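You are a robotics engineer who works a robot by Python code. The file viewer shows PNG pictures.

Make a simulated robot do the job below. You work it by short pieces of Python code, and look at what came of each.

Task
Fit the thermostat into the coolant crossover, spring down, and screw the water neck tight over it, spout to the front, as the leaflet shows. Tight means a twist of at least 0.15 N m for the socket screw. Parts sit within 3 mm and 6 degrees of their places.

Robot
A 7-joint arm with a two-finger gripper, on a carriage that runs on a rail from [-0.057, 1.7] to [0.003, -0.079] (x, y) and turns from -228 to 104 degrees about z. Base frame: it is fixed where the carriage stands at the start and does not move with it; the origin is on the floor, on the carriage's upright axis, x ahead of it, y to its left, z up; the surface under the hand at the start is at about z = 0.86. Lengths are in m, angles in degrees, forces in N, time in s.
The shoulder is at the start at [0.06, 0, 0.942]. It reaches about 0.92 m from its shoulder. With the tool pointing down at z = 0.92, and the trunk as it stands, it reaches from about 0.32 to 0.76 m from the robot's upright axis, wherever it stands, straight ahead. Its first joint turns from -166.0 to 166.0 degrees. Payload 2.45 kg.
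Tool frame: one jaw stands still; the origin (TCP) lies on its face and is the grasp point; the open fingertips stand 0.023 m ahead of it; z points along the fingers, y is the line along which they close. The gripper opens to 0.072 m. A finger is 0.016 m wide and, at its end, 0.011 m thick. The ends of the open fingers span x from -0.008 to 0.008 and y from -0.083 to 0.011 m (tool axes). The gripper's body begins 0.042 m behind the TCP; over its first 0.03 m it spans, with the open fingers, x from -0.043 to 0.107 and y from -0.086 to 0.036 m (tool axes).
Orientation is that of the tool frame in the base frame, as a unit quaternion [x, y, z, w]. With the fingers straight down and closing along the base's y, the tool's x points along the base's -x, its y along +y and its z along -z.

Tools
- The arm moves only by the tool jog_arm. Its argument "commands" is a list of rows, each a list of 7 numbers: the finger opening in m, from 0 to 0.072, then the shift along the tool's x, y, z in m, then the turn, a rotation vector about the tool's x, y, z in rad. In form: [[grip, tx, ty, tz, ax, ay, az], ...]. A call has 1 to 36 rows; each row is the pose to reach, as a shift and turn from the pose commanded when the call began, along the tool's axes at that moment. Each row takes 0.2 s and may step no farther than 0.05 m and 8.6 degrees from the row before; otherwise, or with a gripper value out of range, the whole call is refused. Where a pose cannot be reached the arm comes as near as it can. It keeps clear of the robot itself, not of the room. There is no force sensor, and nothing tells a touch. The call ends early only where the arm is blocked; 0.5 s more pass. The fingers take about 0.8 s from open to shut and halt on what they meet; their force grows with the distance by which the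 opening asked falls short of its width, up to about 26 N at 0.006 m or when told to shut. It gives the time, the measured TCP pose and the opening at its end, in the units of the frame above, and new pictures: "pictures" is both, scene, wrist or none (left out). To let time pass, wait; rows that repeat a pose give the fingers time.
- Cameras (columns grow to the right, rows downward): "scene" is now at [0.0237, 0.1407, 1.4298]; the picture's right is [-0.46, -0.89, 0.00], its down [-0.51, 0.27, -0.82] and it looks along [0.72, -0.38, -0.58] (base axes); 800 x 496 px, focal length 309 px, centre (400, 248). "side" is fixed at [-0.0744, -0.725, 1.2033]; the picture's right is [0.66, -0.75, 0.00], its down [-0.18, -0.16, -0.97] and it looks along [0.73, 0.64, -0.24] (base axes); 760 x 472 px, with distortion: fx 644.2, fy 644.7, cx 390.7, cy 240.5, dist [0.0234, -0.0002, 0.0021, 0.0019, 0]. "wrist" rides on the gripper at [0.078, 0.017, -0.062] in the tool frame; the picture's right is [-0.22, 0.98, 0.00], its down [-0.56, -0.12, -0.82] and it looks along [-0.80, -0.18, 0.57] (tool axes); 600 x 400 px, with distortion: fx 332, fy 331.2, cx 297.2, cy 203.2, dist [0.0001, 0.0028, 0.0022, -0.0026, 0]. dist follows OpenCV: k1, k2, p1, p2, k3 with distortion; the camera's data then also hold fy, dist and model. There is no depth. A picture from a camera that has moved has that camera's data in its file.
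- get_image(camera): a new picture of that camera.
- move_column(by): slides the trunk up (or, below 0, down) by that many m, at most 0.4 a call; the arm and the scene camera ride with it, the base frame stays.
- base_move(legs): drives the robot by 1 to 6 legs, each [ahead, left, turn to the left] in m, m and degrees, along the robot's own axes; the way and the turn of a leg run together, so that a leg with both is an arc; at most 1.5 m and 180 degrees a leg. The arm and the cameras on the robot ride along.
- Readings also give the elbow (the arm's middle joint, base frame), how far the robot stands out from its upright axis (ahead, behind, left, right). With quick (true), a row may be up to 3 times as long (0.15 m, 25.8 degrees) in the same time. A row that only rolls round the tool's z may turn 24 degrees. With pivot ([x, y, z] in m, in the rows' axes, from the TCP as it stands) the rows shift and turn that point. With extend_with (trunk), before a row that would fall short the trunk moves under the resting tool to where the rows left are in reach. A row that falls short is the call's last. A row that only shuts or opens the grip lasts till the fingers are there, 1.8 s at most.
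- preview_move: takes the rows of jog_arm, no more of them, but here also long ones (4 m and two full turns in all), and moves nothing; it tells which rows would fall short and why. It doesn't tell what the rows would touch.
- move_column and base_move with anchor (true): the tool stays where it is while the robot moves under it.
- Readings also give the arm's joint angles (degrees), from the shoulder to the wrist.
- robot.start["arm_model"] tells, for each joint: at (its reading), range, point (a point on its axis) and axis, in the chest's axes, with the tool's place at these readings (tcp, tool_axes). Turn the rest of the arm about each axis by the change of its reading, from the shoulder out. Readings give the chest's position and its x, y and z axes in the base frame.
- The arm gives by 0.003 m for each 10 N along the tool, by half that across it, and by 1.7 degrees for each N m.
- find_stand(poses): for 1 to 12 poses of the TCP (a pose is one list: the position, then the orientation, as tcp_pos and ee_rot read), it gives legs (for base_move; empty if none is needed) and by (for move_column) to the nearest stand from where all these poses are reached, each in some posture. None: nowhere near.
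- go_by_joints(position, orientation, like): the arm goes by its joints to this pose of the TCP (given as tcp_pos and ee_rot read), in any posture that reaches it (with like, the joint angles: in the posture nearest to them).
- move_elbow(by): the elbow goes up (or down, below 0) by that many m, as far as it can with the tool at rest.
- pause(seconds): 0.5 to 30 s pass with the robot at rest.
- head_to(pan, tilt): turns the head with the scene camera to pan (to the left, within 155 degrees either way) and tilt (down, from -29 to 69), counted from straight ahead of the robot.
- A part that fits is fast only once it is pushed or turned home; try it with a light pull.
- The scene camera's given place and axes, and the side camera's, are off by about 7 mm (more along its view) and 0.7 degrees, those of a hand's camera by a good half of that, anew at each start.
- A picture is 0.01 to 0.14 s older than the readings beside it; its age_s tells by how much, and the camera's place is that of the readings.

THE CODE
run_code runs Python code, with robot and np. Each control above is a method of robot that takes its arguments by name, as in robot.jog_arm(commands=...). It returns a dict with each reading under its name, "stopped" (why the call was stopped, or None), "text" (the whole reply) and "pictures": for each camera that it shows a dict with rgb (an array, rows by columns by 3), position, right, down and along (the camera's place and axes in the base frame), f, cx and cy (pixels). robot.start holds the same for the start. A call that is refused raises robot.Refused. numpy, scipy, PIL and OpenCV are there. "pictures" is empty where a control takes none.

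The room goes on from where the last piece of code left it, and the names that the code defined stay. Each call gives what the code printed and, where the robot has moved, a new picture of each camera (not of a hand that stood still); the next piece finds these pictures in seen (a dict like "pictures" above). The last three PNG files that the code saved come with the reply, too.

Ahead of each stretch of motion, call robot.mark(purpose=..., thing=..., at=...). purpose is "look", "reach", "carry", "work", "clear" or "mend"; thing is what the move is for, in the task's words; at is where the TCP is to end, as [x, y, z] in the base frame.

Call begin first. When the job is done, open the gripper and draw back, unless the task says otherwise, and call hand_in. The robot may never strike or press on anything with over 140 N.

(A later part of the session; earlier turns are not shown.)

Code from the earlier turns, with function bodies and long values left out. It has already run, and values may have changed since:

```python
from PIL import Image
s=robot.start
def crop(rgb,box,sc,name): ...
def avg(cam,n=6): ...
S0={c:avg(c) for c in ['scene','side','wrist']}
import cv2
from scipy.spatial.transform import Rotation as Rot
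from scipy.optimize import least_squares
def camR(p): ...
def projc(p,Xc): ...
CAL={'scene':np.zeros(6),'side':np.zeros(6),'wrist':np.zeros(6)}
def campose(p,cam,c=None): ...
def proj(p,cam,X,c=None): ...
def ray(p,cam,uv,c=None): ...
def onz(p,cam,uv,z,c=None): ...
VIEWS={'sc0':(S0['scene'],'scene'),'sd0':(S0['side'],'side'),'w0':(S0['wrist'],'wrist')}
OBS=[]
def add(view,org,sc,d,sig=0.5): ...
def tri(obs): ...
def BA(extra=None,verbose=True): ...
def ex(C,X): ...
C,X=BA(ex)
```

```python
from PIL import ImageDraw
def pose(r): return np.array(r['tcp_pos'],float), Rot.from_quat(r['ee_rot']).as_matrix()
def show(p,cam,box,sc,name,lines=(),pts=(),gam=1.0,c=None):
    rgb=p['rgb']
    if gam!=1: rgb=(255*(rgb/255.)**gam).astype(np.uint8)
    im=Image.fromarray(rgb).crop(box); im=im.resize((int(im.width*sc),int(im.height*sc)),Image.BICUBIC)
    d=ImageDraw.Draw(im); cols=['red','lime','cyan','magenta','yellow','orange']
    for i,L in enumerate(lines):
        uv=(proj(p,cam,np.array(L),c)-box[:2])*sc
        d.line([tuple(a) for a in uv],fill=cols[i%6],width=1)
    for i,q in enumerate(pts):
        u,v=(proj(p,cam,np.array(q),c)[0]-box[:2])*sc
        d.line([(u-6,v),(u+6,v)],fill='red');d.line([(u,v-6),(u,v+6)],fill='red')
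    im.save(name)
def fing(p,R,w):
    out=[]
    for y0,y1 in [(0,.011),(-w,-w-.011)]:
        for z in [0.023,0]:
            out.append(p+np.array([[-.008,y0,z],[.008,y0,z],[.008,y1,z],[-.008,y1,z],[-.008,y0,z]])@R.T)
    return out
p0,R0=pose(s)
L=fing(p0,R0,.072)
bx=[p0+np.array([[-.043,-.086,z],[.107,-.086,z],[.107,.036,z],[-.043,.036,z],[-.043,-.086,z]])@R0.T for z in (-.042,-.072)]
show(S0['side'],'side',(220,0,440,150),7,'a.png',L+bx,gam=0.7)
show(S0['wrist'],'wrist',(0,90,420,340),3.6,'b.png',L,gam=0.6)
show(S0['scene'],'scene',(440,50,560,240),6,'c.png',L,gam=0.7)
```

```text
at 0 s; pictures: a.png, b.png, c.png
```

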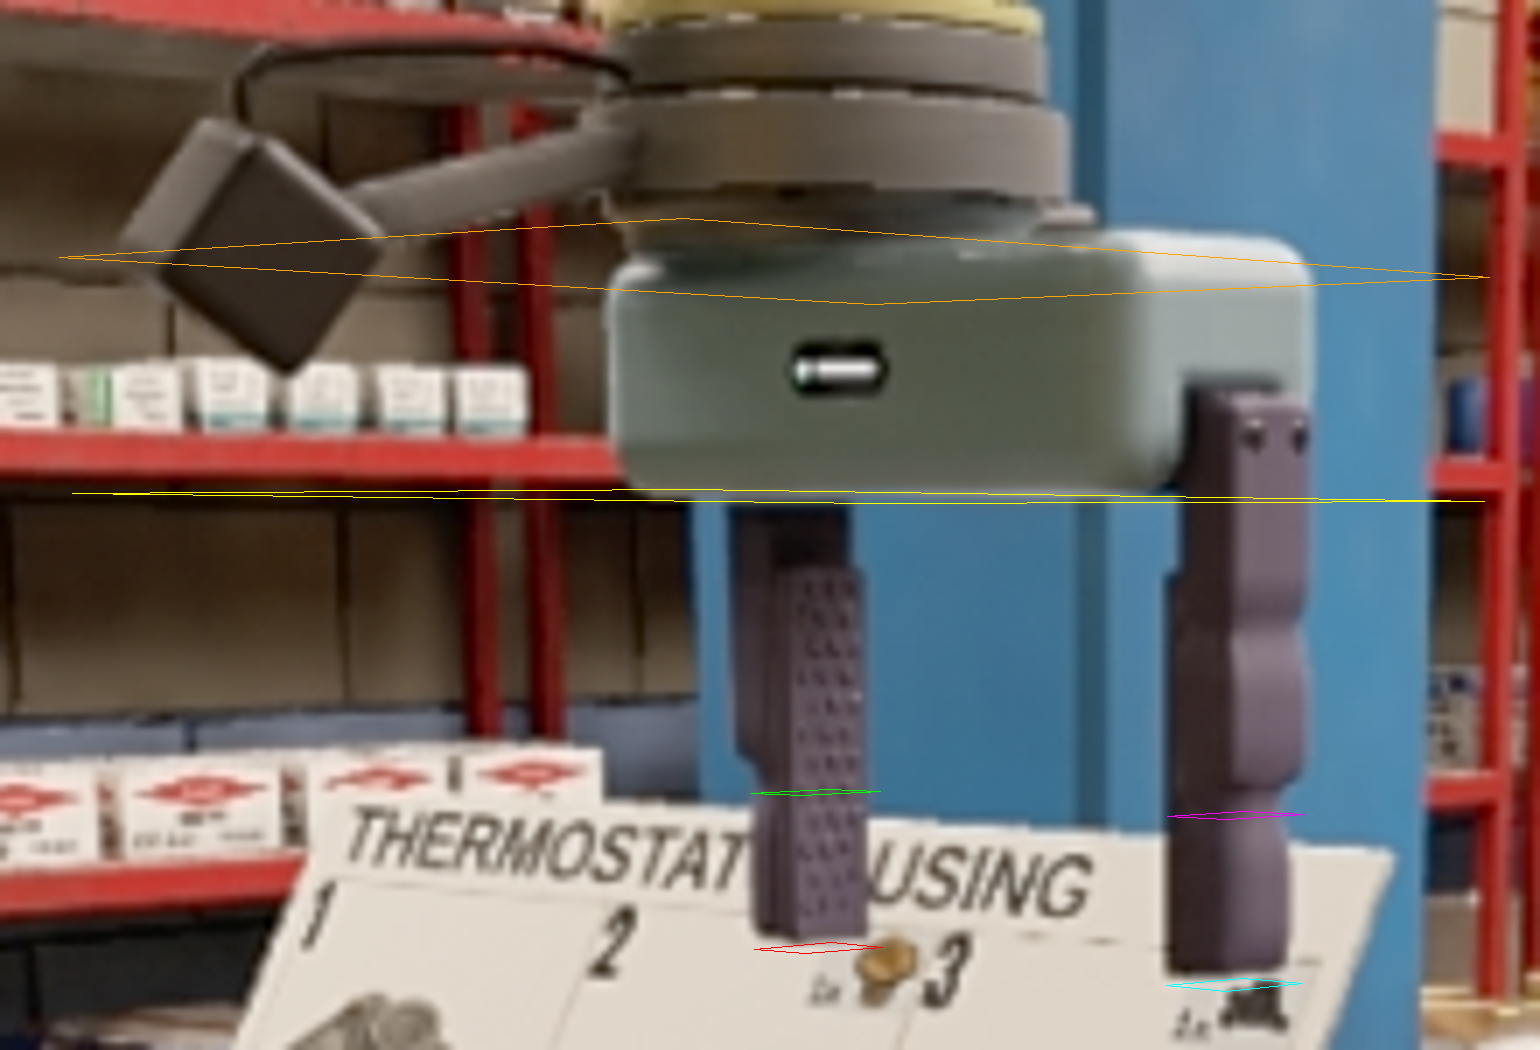

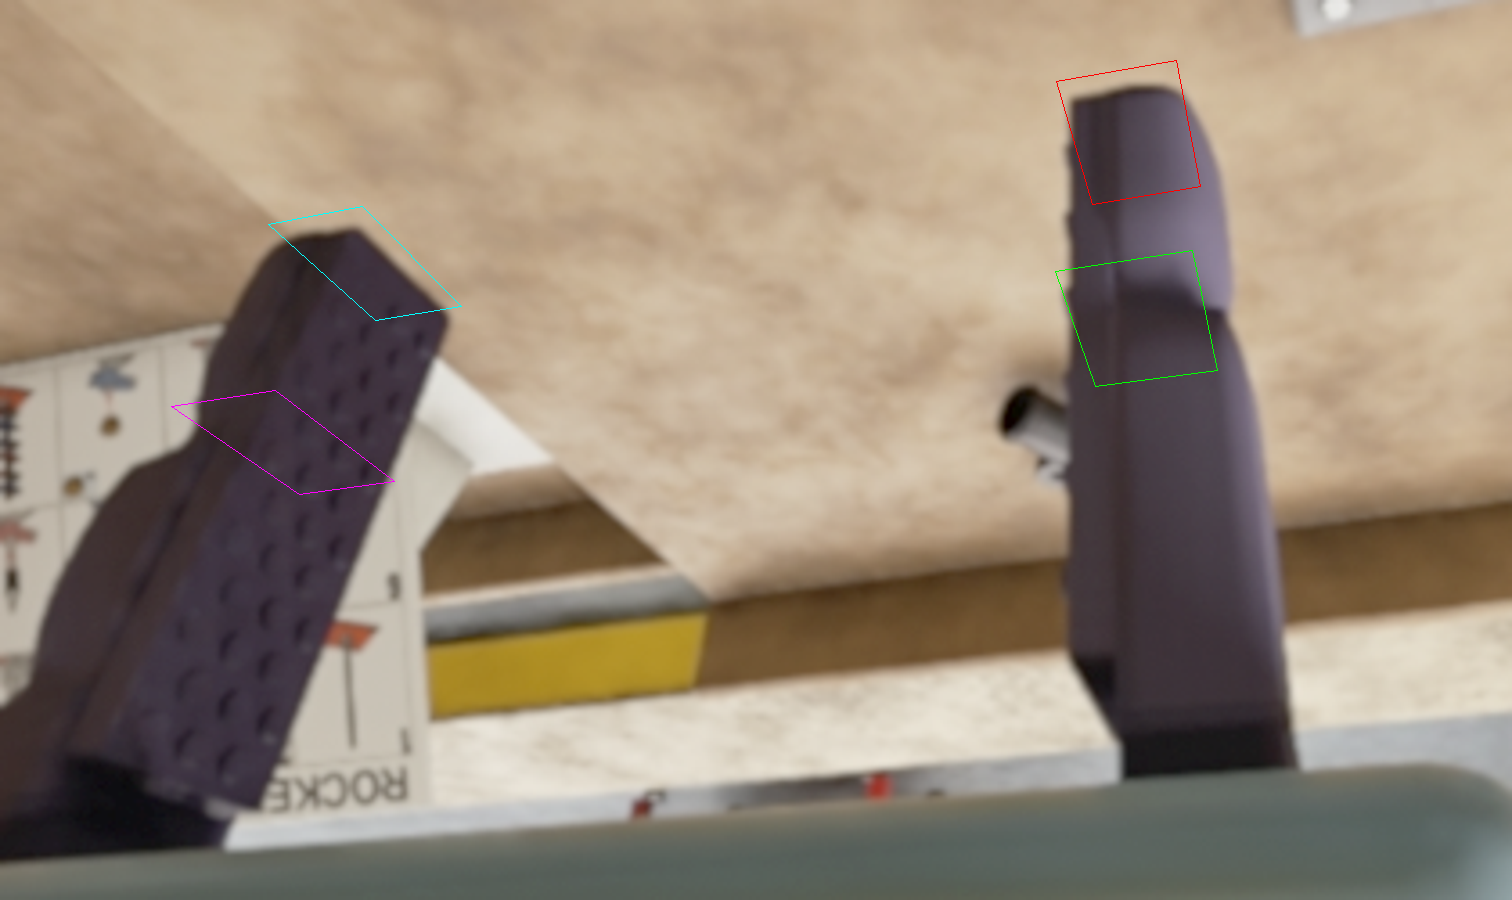

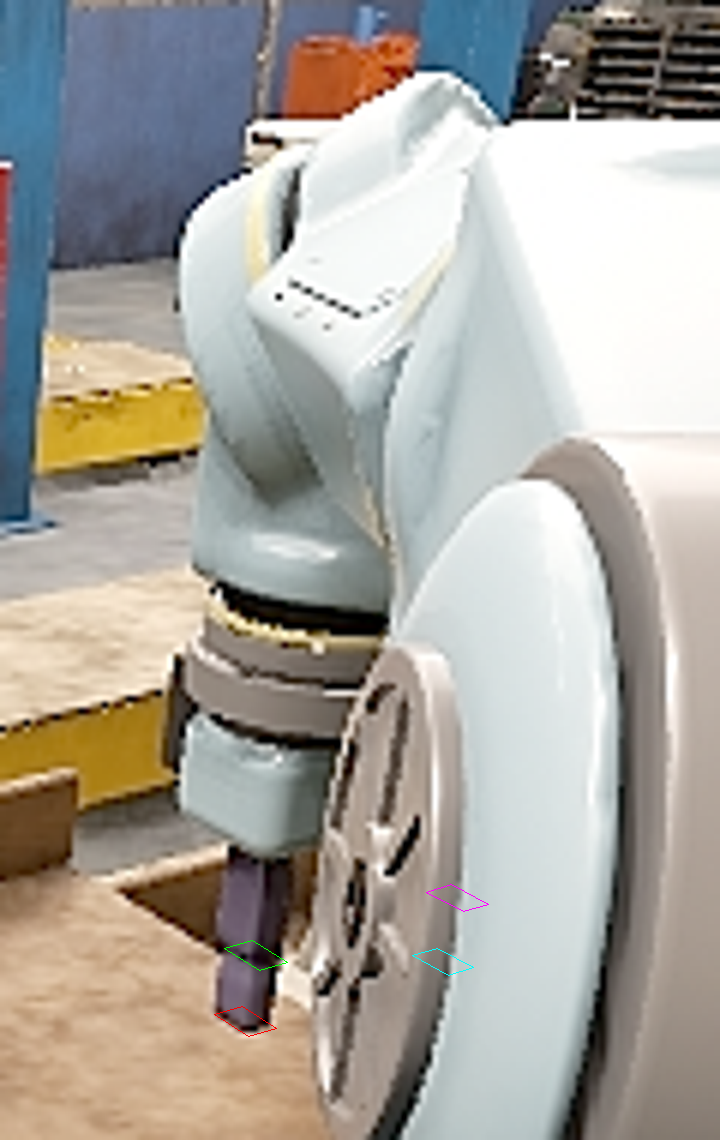

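```python
def rz(a): return Rot.from_euler('z',a,degrees=True).as_matrix()
def bridge(x):
    cx,cy,zt,H,Lb,Lt,T,yaw=x
    R=rz(yaw); o={}
    for nm,(a,b,z) in dict(bfl=(-T/2,Lb/2,-H),bfr=(-T/2,-Lb/2,-H),bbr=(T/2,-Lb/2,-H),bbl=(T/2,Lb/2,-H),tfl=(-T/2,Lt/2,0),tfr=(-T/2,-Lt/2,0),tbr=(T/2,-Lt/2,0),tbl=(T/2,Lt/2,0)).items():
        o[nm]=np.array([cx,cy,zt])+R@np.array([a,b,z])
    return o
ob=[('sd0',(400,310),8,dict(bfl=(265,237),bfr=(502,267),bbr=(524,243),tfl=(314,147),tfr=(452,160),tbr=(470,130),tbl=(337,113))),
    ('w0',(100,0),7,dict(bfr=(853,388),bfl=(1030,245),tfr=(873,412),tfl=(980,330),bbl=(1087,312),tbl=(1036,398)))]
def f(x):
    o=bridge(x); r=[]
    for v,org,sc,d in ob:
        for k,uv in d.items(): r+=list(proj(*VIEWS[v],o[k])[0]-(np.array(org)+np.array(uv)/sc))
    return np.array(r)
so=least_squares(f,[.49,-.315,.926,.015,.036,.02,.012,20],x_scale=[.001]*7+[1]); print(so.x,so.fun)
def circ(c,r,n=48):
    a=np.linspace(0,2*np.pi,n+1); return np.array(c)+np.c_[r*np.cos(a),r*np.sin(a),0*a]
o=bridge(so.x); zf=so.x[2]-so.x[3]
L=[[o[k] for k in ['bfl','bfr','bbr','bbl','bfl','tfl','tfr','tbr','tbl','tfl']],circ([so.x[0],so.x[1],zf],.027),circ(X['sA'],.0065),circ(X['sB'],.0065),circ(X['sA']-[0,0,.009],.0065),circ(X['hB'],.011)]
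show(S0['side'],'side',(400,310,580,430),8,'a.png',L)
B=(X['holeL']+X['holeR'])/2
L2=[circ(B,.036),circ(B,.028),circ(B-[0,0,.003],.021),circ(X['holeL'],.004),circ(X['holeR'],.004),circ(X['holeR'],.014)]
show(S0['wrist'],'wrist',(400,0,600,110),7,'b.png',L2)
nR=onz(S0['side'],'side',[530+1025/12,260+408/12],X['nL'][2]); print('nR',nR,np.linalg.norm(nR-X['nL']),(nR+X['nL'])/2, np.degrees(np.arctan2(*(X['nL']-nR)[[1,0]])))
print('B',B,np.degrees(np.arctan2(*(X['holeL']-X['holeR'])[[1,0]])),np.linalg.norm(X['holeL']-X['holeR']))
D=X['dome']
L3=[circ(D,.023),circ(D-[0,0,.004],.025),circ([D[0],D[1],X['nL'][2]],.025),circ([D[0],D[1],X['nL'][2]],.036),circ(X['nL'],.011),circ(X['nL']-[0,0,.007],.011)]
show(S0['side'],'side',(530,260,640,320),12,'c.png',L3,gam=.6)
```

```text
[ 0.4895 -0.3146  0.9245  0.0151  0.0355  0.0202  0.0118 23.3478] [-0.5778  0.0113  0.086   0.3023 -0.5046 -0.5762  0.037  -0.2156  0.0854  0.3603  0.0902  0.4214 -0.3513  0.408  -0.3993 -0.3913 -0.1476  0.0176
  0.2133  0.4362 -0.2197  0.7176 -0.133  -0.1075  0.2376  0.2882]
nR [ 0.88   -0.3485  0.8743] 0.10345086759940113 [ 0.8492 -0.307   0.8743] 126.56743486799611
B [ 0.5401 -0.0691  0.9379] 92.09896790703623 0.10358979274371692
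at 0 s; pictures: a.png, b.png, c.png
```

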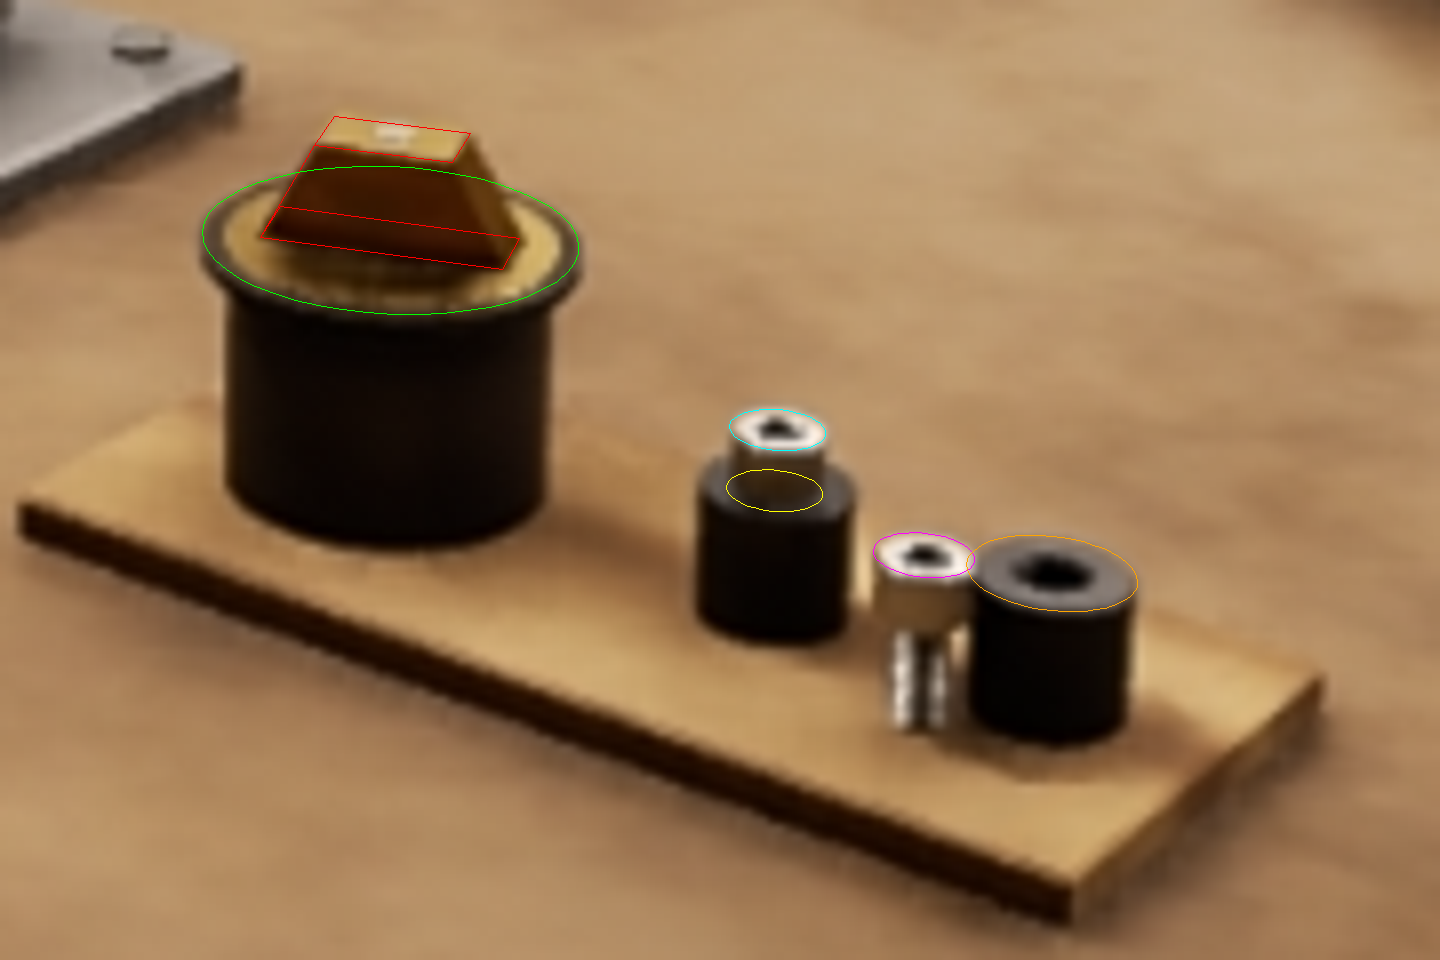

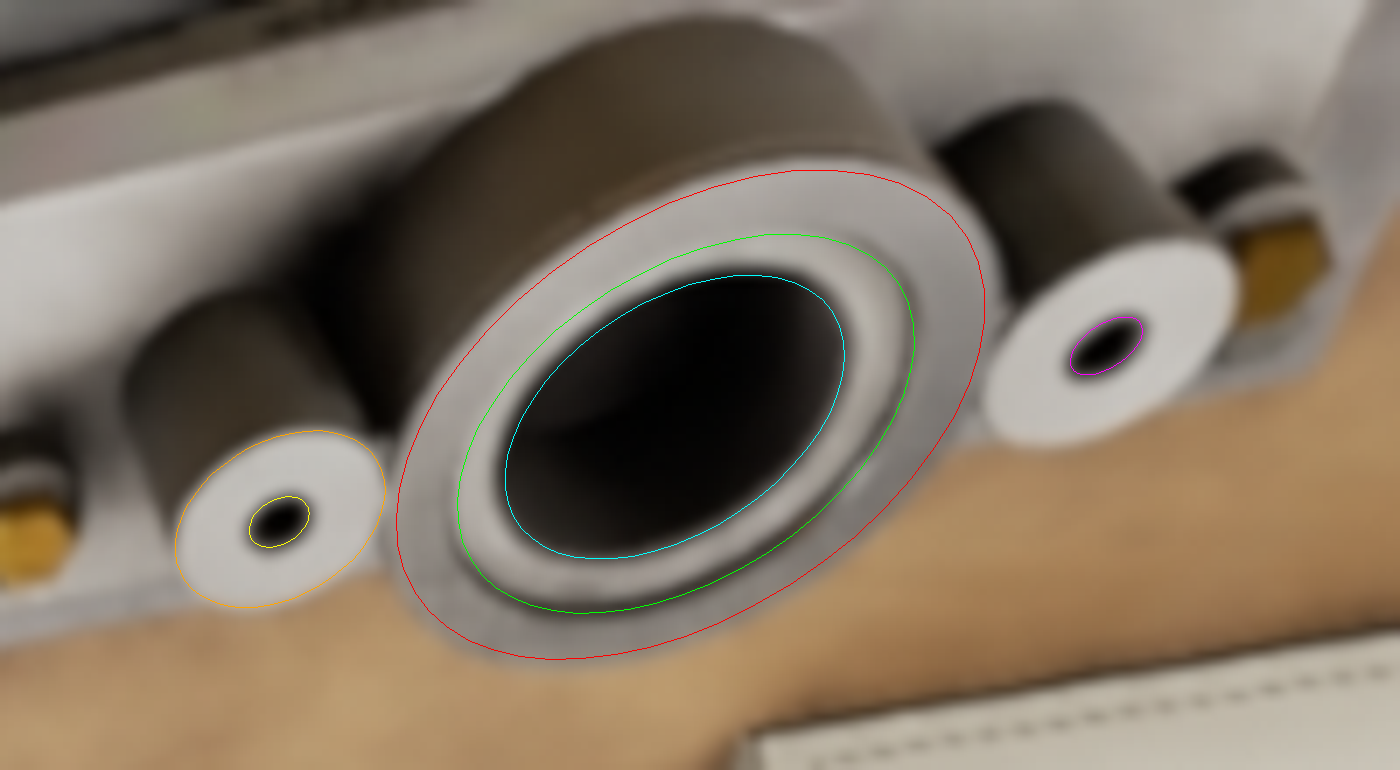

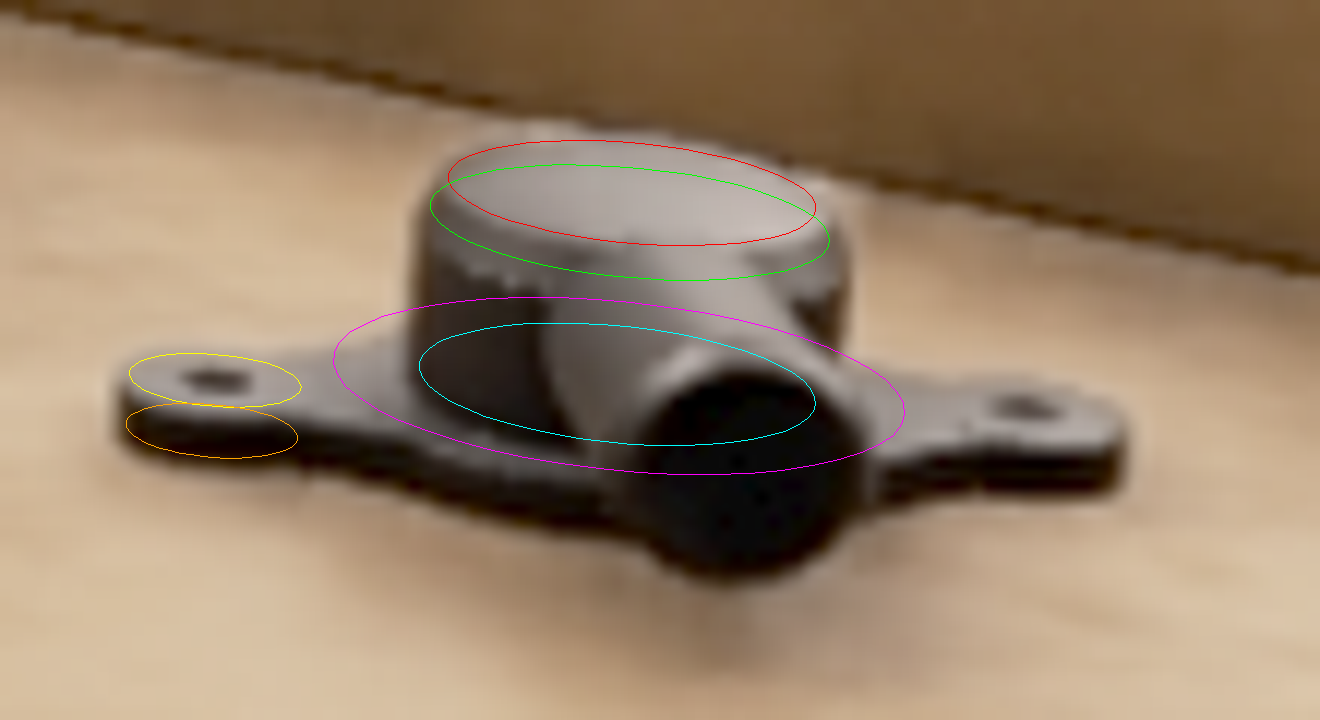

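```python
add('sc0',(100,170),5,dict(lTL=(45,218),lTR=(1040,35),lBL=(293,878),lBR=(1192,580)),sig=1)
add('sd0',(210,100),6,dict(lTR=(1256,130),lBL=(43,850)),sig=1)
lTR=tri([o for o in OBS if o[1]=='lTR']); lBL=tri([o for o in OBS if o[1]=='lBL'])
lBR=onz(S0['scene'],'scene',[100+1192/5,170+580/5],lBL[2]); lTL=lTR+lBL-lBR
print(lTL,lTR,lBL,lBR)
def rect(p,cam,o,ex,ey,W,H):
    u,v=np.meshgrid((np.arange(W)+.5)/W,(np.arange(H)+.5)/H)
    Pw=o+u.reshape(-1,1)*ex+v.reshape(-1,1)*ey
    uv=proj(p,cam,Pw).reshape(H,W,2).astype(np.float32)-0.5
    return cv2.remap(p['rgb'],uv[...,0],uv[...,1],cv2.INTER_CUBIC)
ex_=lTR-lTL; ey_=lBL-lTL; print(np.linalg.norm(ex_),np.linalg.norm(ey_))
W=1500;H=int(W*np.linalg.norm(ey_)/np.linalg.norm(ex_))
Image.fromarray(rect(S0['scene'],'scene',lTL,ex_,ey_,W,H)).save('a.png')
Image.fromarray(rect(S0['side'],'side',lTL,ex_,ey_,W,H)).save('b.png')
```

```text
[0.8104 0.4082 1.127 ] [ 0.8108 -0.0039  1.127 ] [0.6582 0.4091 0.8696] [ 0.6586 -0.0031  0.8696]
0.4121615550128062 0.2990864311338242
at 0 s; pictures: a.png, b.png
```

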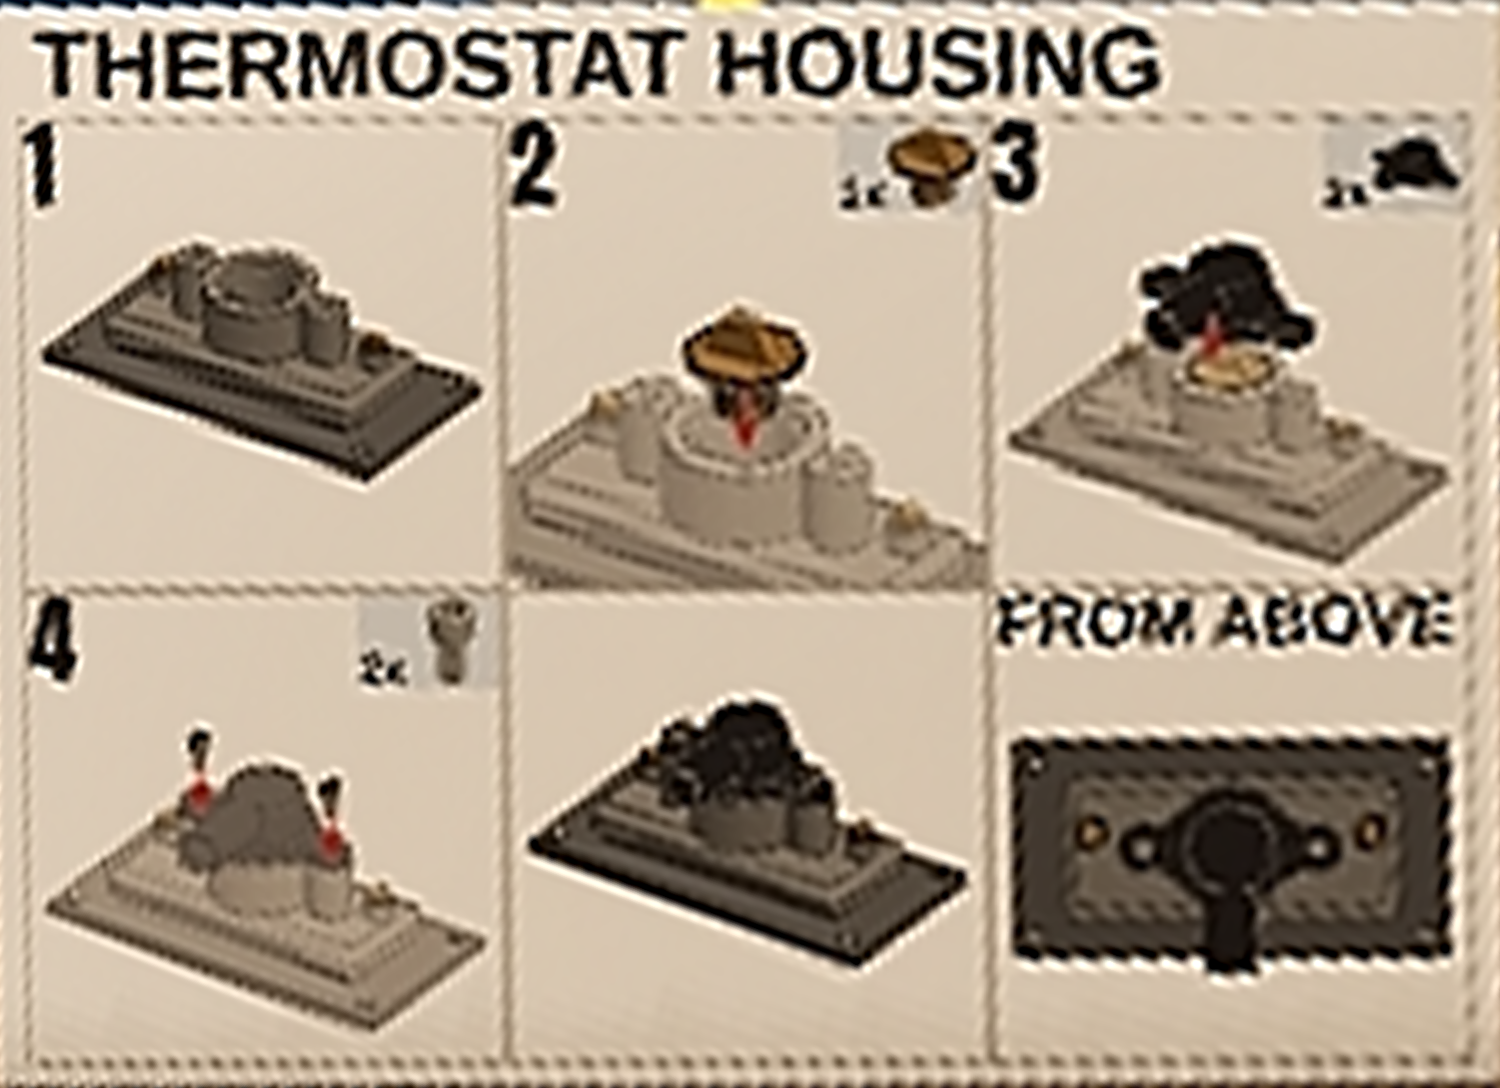

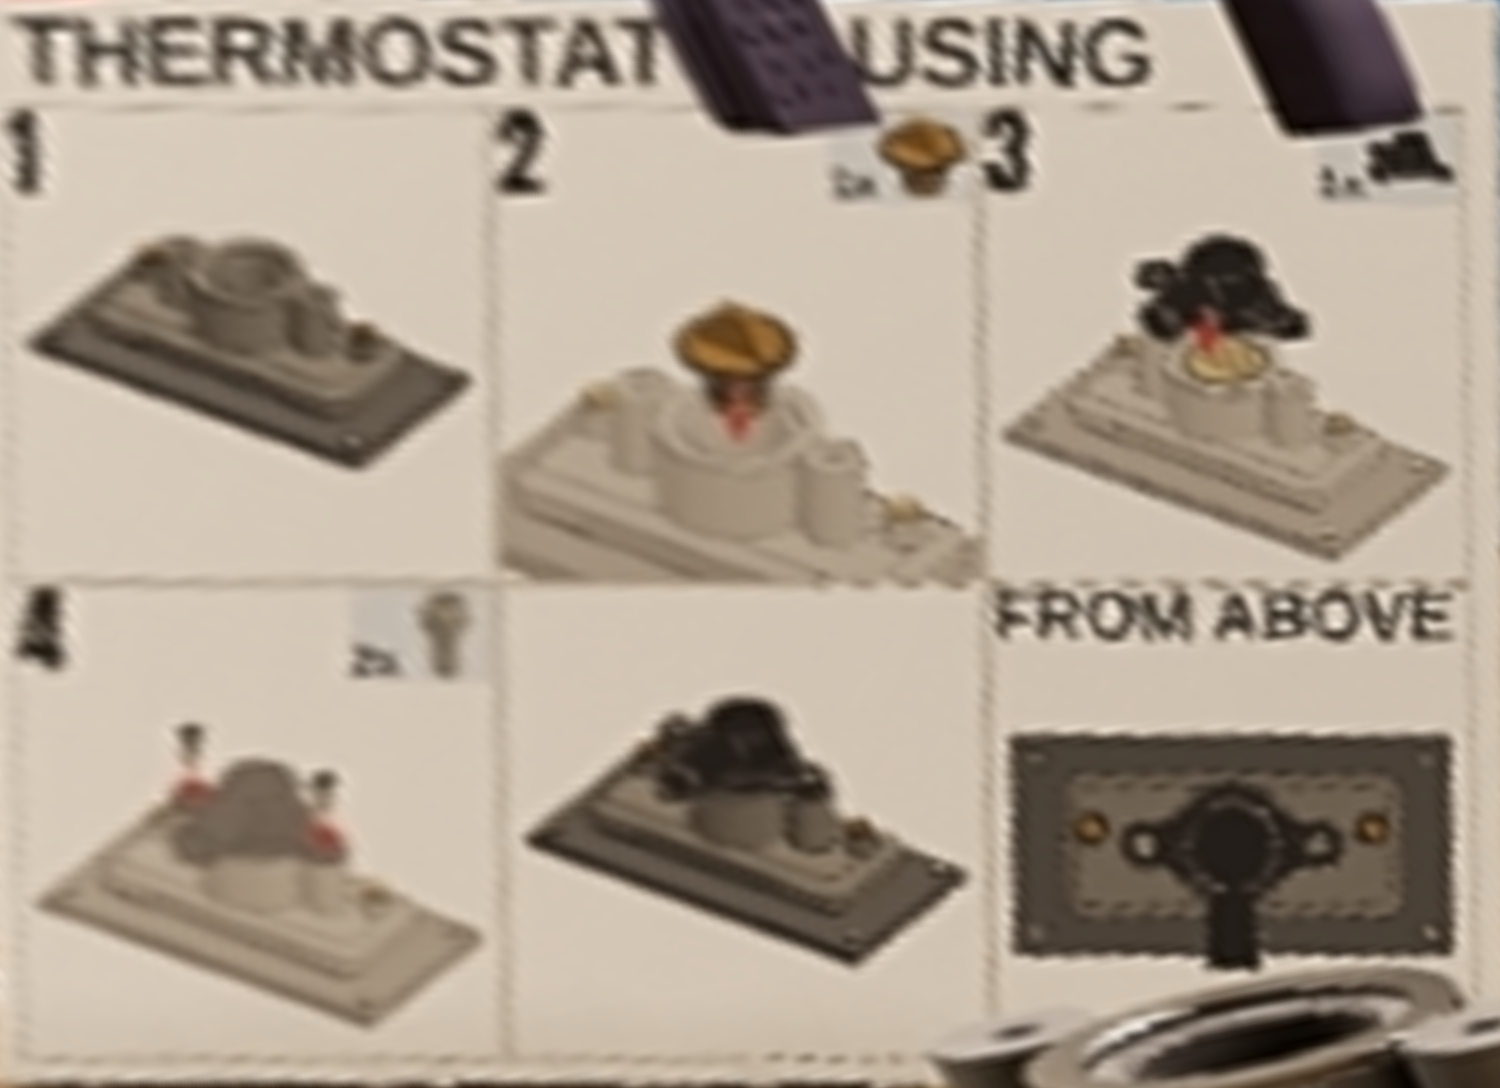

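```python
AM=s['arm_model']; JA=np.array(AM['at']); JP=np.array(AM['point']); JX=np.array(AM['axis']); JX/=np.linalg.norm(JX,axis=1)[:,None]; JR=np.array(AM['range'])
def fk(q,allp=False):
    R=np.eye(3); t=np.zeros(3); ps=[]
    for i in range(7):
        ps.append(R@JP[i]+t)
        Ri=Rot.from_rotvec(JX[i]*np.radians(q[i]-JA[i])).as_matrix()
        t=t+R@(JP[i]-Ri@JP[i]); R=R@Ri
    p=R@np.array(AM['tcp'])+t; Rt=R@np.array(AM['tool_axes']).T
    return (p,Rt,ps) if allp else (p,Rt)
def ik(p,R,q0,chest=(0,0,.9417),head=0,w=1e-3):
    Rc=rz(head); pc=Rc.T@(np.array(p)-chest); Rr=Rc.T@R
    def f(q):
        a,b=fk(q); return np.r_[(a-pc)*100,Rot.from_matrix(b@Rr.T).as_rotvec()*30,w*(q-q0)]
    so=least_squares(f,np.clip(q0,JR[:,0]+.1,JR[:,1]-.1),bounds=(JR[:,0],JR[:,1]))
    return so.x,np.linalg.norm(so.fun[:6])
def Rdown(xaz):   # tool down, tool x at azimuth xaz
    a=np.radians(xaz); x=np.array([np.cos(a),np.sin(a),0]); z=np.array([0,0,-1.]); return np.c_[x,np.cross(z,x),z]
def Rlean(az,tilt): # fingers lean out toward azimuth az, camera on top
    return Rdown(az)@Rot.from_euler('y',tilt,degrees=True).as_matrix()
print(Rdown(180),Rlean(0,45))
N=np.array([.851,-.306,.888])
for sh,nm in [(np.array([.06,0,.9417]),'stay'),(np.array([.063,-.079,.9417]),'rail end')]:
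  for az in [0,10,20,30,36.6]:
    out=[]
    for tilt in [30,40,45,50,55,60]:
        R=Rlean(az,tilt); tcp=N+R[:,1]*.0275-R[:,2]*.012
        wr=tcp-R[:,2]*.1816
        out.append(round(np.linalg.norm((wr-sh)[:2]),3))
    print(nm,az,out)
best=0
for q3 in [2,5,10,20,30,40]:
    q=JA.copy(); q[3]=q3; ps=fk(q,True)[2]; print(q3,np.linalg.norm(ps[5]-ps[1]))
```

```text
[[-1.  0.  0.]
 [ 0.  1.  0.]
 [ 0.  0. -1.]] [[ 0.7071  0.      0.7071]
 [ 0.     -1.      0.    ]
 [ 0.7071  0.     -0.7071]]
stay 0 [np.float64(0.77), np.float64(0.745), np.float64(0.734), np.float64(0.724), np.float64(0.715), np.float64(0.707)]
stay 10 [np.float64(0.783), np.float64(0.761), np.float64(0.751), np.float64(0.742), np.float64(0.734), np.float64(0.727)]
stay 20 [np.float64(0.798), np.float64(0.779), np.float64(0.771), np.float64(0.764), np.float64(0.757), np.float64(0.751)]
stay 30 [np.float64(0.814), np.float64(0.8), np.float64(0.793), np.float64(0.788), np.float64(0.783), np.float64(0.779)]
stay 36.6 [np.float64(0.825), np.float64(0.814), np.float64(0.809), np.float64(0.805), np.float64(0.801), np.float64(0.797)]
rail end 0 [np.float64(0.737), np.float64(0.711), np.float64(0.699), np.float64(0.688), np.float64(0.679), np.float64(0.671)]
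rail end 10 [np.float64(0.748), np.float64(0.725), np.float64(0.714), np.float64(0.705), np.float64(0.696), np.float64(0.689)]
rail end 20 [np.float64(0.762), np.float64(0.742), np.float64(0.733), np.float64(0.725), np.float64(0.717), np.float64(0.711)]
rail end 30 [np.float64(0.778), np.float64(0.761), np.float64(0.754), np.float64(0.748), np.float64(0.742), np.float64(0.737)]
rail end 36.6 [np.float64(0.789), np.float64(0.775), np.float64(0.769), np.float64(0.764), np.float64(0.759), np.float64(0.755)]
2 0.7312920171151827
5 0.7327174996632698
10 0.7339908219622898
20 0.7323975426420265
30 0.7252993851978763
40 0.7127524303989102
at 0 s; pictures: none, as the robot has not moved
```

```python
def quat(R): return Rot.from_matrix(R).as_quat()
Rn=Rlean(5,40); Ng=np.array([.851,-.306,.8743+.016]); pn=Ng+Rn[:,1]*.0275-Rn[:,2]*.012
Rt=Rdown(113.3); pt=np.array([.4895,-.3146,.9245-.012+.023])+Rt[:,1]*.006
Rp=Rdown(92); pp=np.array([.540,-.069,.938+.003+.023])+Rp[:,1]*.006
Rq=Rlean(-29.5,40); pq=np.array([.540,-.069,.938+.008+.016])+Rq[:,1]*.0275-Rq[:,2]*.012
q=JA.copy()
for nm,p,R in [('th',pt,Rt),('pl',pp,Rp),('neck',pn,Rn),('npl',pq,Rq)]:
    q,e=ik(p,R,q,chest=np.array([.0026,-.076,.9417])); print(nm,p,np.round(q,1),round(e,4),fk(q,True)[2][3]+[0,-.076,.9417])
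print(robot.find_stand(poses=[list(p)+list(quat(R)) for p,R in [(pt,Rt),(pp,Rp),(pn,Rn),(pq,Rq)]])['text'])
```

```text
th [ 0.495  -0.3122  0.9355] [ 17.9  27.  -14.7 101.9  -8.   60.9  14.1] 0.0004 [ 0.2639 -0.152   1.2864]
pl [ 0.546  -0.0688  0.964 ] [-13.1  24.  -16.4 101.6  -9.7  65.1  63.8] 0.0002 [ 0.2558 -0.0415  1.2976]
neck [ 0.8457 -0.3341  0.8995] [ 19.2  69.2 -11.7  30.1  21.7  56.3 123.4] 0.001 [ 0.4284 -0.2126  1.0506]
npl [ 0.5197 -0.0891  0.9712] [-66.7  30.1 -76.8 127.9  50.7  13.9 157.4] 0.0006 [0.1776 0.103  1.2886]
legs: None
by: None
at 0 s; pictures: scene, wrist, side
```

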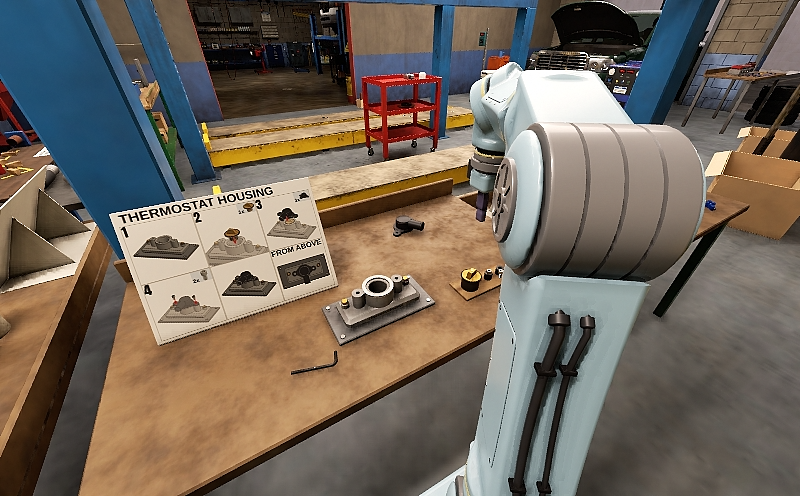

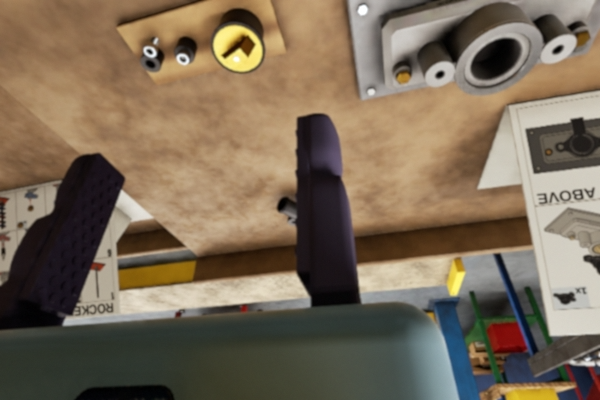

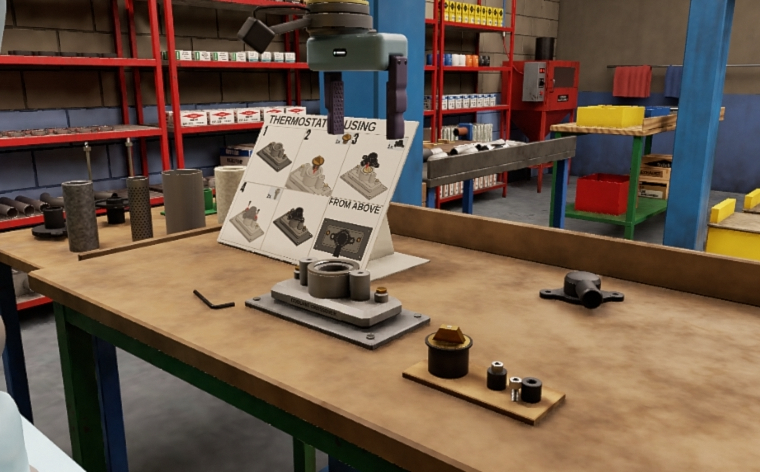

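```python
def fs(lst):
    r=robot.find_stand(poses=[[float(v) for v in list(p)+list(quat(R))] for p,R in lst]); return r['legs'],r['by']
for nm,p,R in [('th',pt,Rt),('pl',pp,Rp),('npl',pq,Rq)]: print(nm,fs([(p,R)]))
for az in [-5,0,5,10]:
    for tilt in [40,45,50,55]:
        R=Rlean(az,tilt); p=Ng+R[:,1]*.0275-R[:,2]*.012
        print(az,tilt,fs([(p,R)]))
```

```text
th ([], 0.0)
pl ([], 0.0)
npl ([], 0.0)
-5 40 (None, None)
-5 45 ([[0.0026, -0.0764, 0.0]], 0.1)
-5 50 ([[0.0026, -0.0764, 0.0]], 0.0)
-5 55 ([[0.0026, -0.0764, 0.0]], 0.0)
0 40 (None, None)
0 45 ([[0.0026, -0.0764, 0.0], [0.0, 0.0, -15.0]], 0.1)
0 50 ([[0.0026, -0.0764, 0.0]], 0.0)
0 55 ([[0.0026, -0.0764, 0.0]], 0.0)
5 40 (None, None)
5 45 (None, None)
5 50 ([[0.0026, -0.0764, 0.0], [0.0, 0.0, -15.0]], 0.0)
5 55 ([[0.0026, -0.0764, 0.0]], 0.0)
10 40 (None, None)
10 45 (None, None)
10 50 (None, None)
10 55 ([[0.0026, -0.0764, 0.0], [0.0, 0.0, -15.0]], 0.0)
at 0 s; pictures: scene, wrist, side
```

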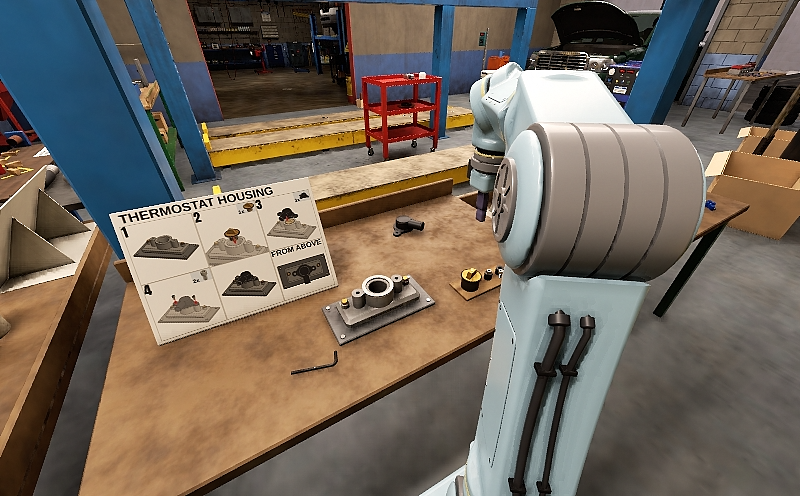

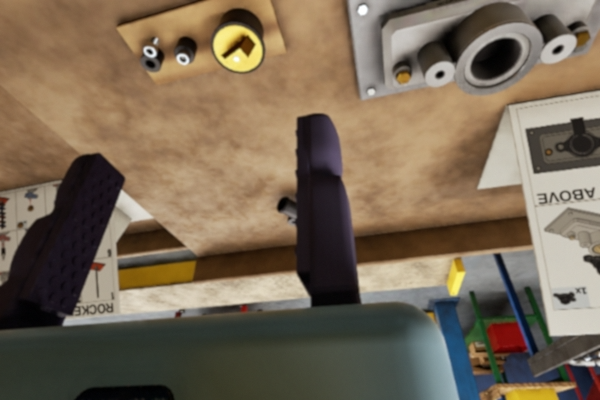

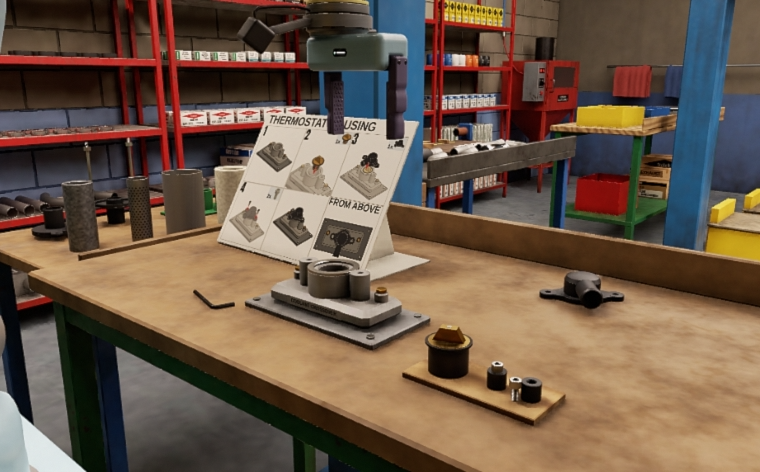

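```python
robot.mark(purpose="reach",thing="thermostat",at=[0.495,-0.312,0.936])
r=robot.base_move(legs=[[0.0026,-0.0764,0.0]])
print(r['text'])
W1=avg('wrist'); C1=avg('scene'); D1=avg('side')
print({k:v for k,v in W1.items() if k!='rgb'}); print({k:v for k,v in C1.items() if k!='rgb'})
for i in range(3):
    g=robot.get_image(camera='wrist'); print(g['text'],g['pictures']['wrist']['position'])
```

```text
time_s: 1.4
tcp_pos: [0.4038, -0.3091, 1.1668]
ee_rot: [-0.001, 1.0, 0.0, 0.0]
width: 0.0721
joint angles: [37.0, 6.9, 2.8, 88.4, -32.1, 102.1, -65.9]
elbow: [0.1311, -0.1246, 1.3385]
trunk travel left (down, up): [-0.425, 0.165]
robot x, y, heading: [0.0014, -0.0738, -0.4]
stands out: [0.463, 0.228, 1.989, 0.32]
chest position: [0.0028, -0.0745, 0.943]
chest axes: [[1.0, 0.0, -0.0001], [0.0, 1.0, -0.0002], [0.0001, 0.0002, 1.0]]
head pan, tilt: [-27.7, 35.2]
{'position': array([ 0.3251, -0.2904,  1.2282]), 'right': array([ 0.218 ,  0.9759, -0.0011]), 'down': array([ 0.5597, -0.1241,  0.8193]), 'along': array([ 0.7995, -0.1792, -0.5733]), 'f': 332.0, 'cx': 297.2, 'cy': 203.2, 'fy': 331.2, 'dist': array([ 0.0001,  0.0028,  0.0022, -0.0026,  0.    ]), 'model': 'radial', 'age_s': 0.134}
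{'position': array([0.0264, 0.0664, 1.4298]), 'right': array([-0.4642, -0.8857,  0.0002]), 'down': array([-0.5112,  0.2678, -0.8167]), 'along': array([ 0.7233, -0.3792, -0.5771]), 'f': 309.0, 'cx': 400.0, 'cy': 248.0, 'age_s': 0.13}
taken [ 0.3251 -0.2904  1.2282]
taken [ 0.3251 -0.2904  1.2282]
taken [ 0.3251 -0.2904  1.2282]
at 1 s; pictures: scene, wrist, side
```

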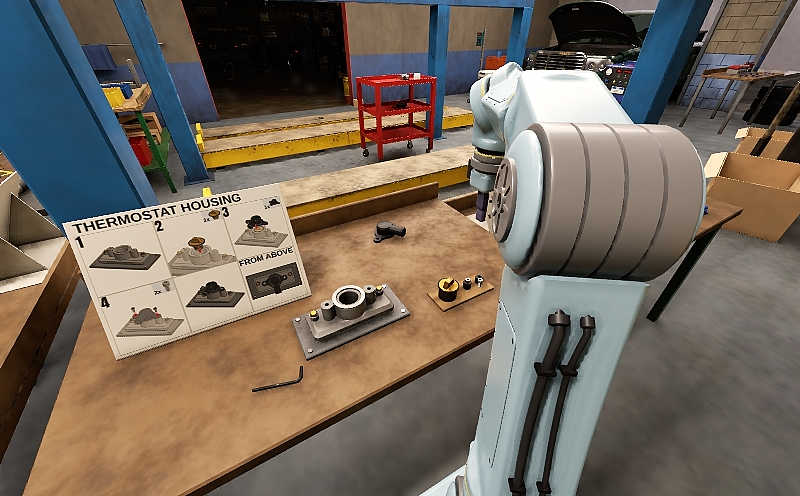

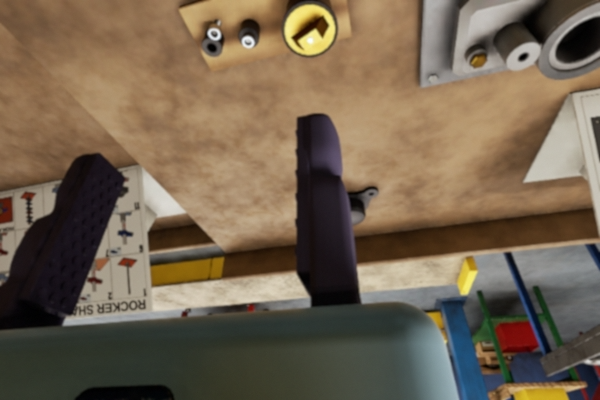

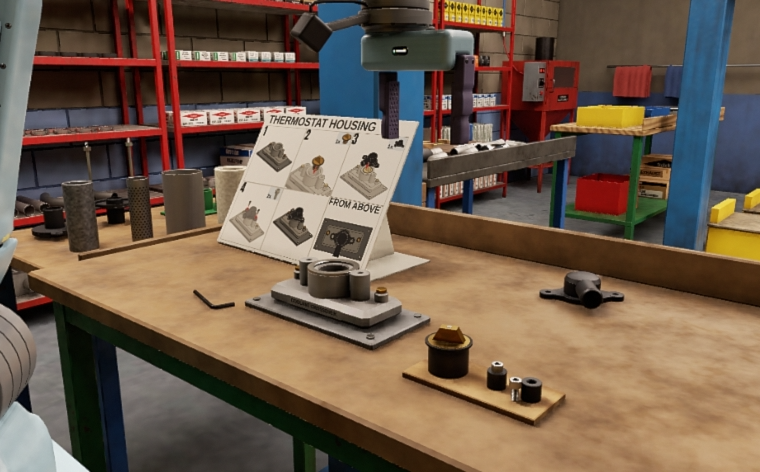

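```python
from scipy.spatial.transform import Slerp
CH=np.array([.0027,-.0743,.942])
ST=dict(p=np.array([.4032,-.3086,1.1668]),R=Rdown(180),g=.072,q=np.array(r['joint angles']))
LOG=[]
def rowof(p,R,g,p0=None,R0=None):
    p0=ST['p'] if p0 is None else p0; R0=ST['R'] if R0 is None else R0
    return [float(g)]+[float(v) for v in R0.T@(p-p0)]+[float(v) for v in Rot.from_matrix(R0.T@R).as_rotvec()]
def prev(lst):
    r=robot.preview_move(commands=[rowof(p,R,.05) for p,R in lst]); return r
up=np.array([0,0,.08])
for az,tilt in [(5,40),(5,45),(8,42)]:
    R=Rlean(az,tilt); p=Ng+R[:,1]*.0275-R[:,2]*.012
    Rq=Rlean(az-34.5,tilt); pq=np.array([.540,-.069,.962])+Rq[:,1]*.0275-Rq[:,2]*.012
    g=prev([(pt+up,Rt),(pt,Rt),(pt+up,Rt),(pp+up,Rp),(pp,Rp),(pp+up,Rp),(p-R[:,2]*.08,R),(p,R),(p+[-.03,0,.06],R),(pq+up/2,Rq),(pq,Rq)])
    print(az,tilt,g['text'])
print(g.keys())
```

```text
5 40 every row is in reach
5 45 every row is in reach
8 42 every row is in reach
dict_keys(['stopped', 'text', 'every row is in reach', 'pictures'])
at 1 s; pictures: scene, wrist, side
```

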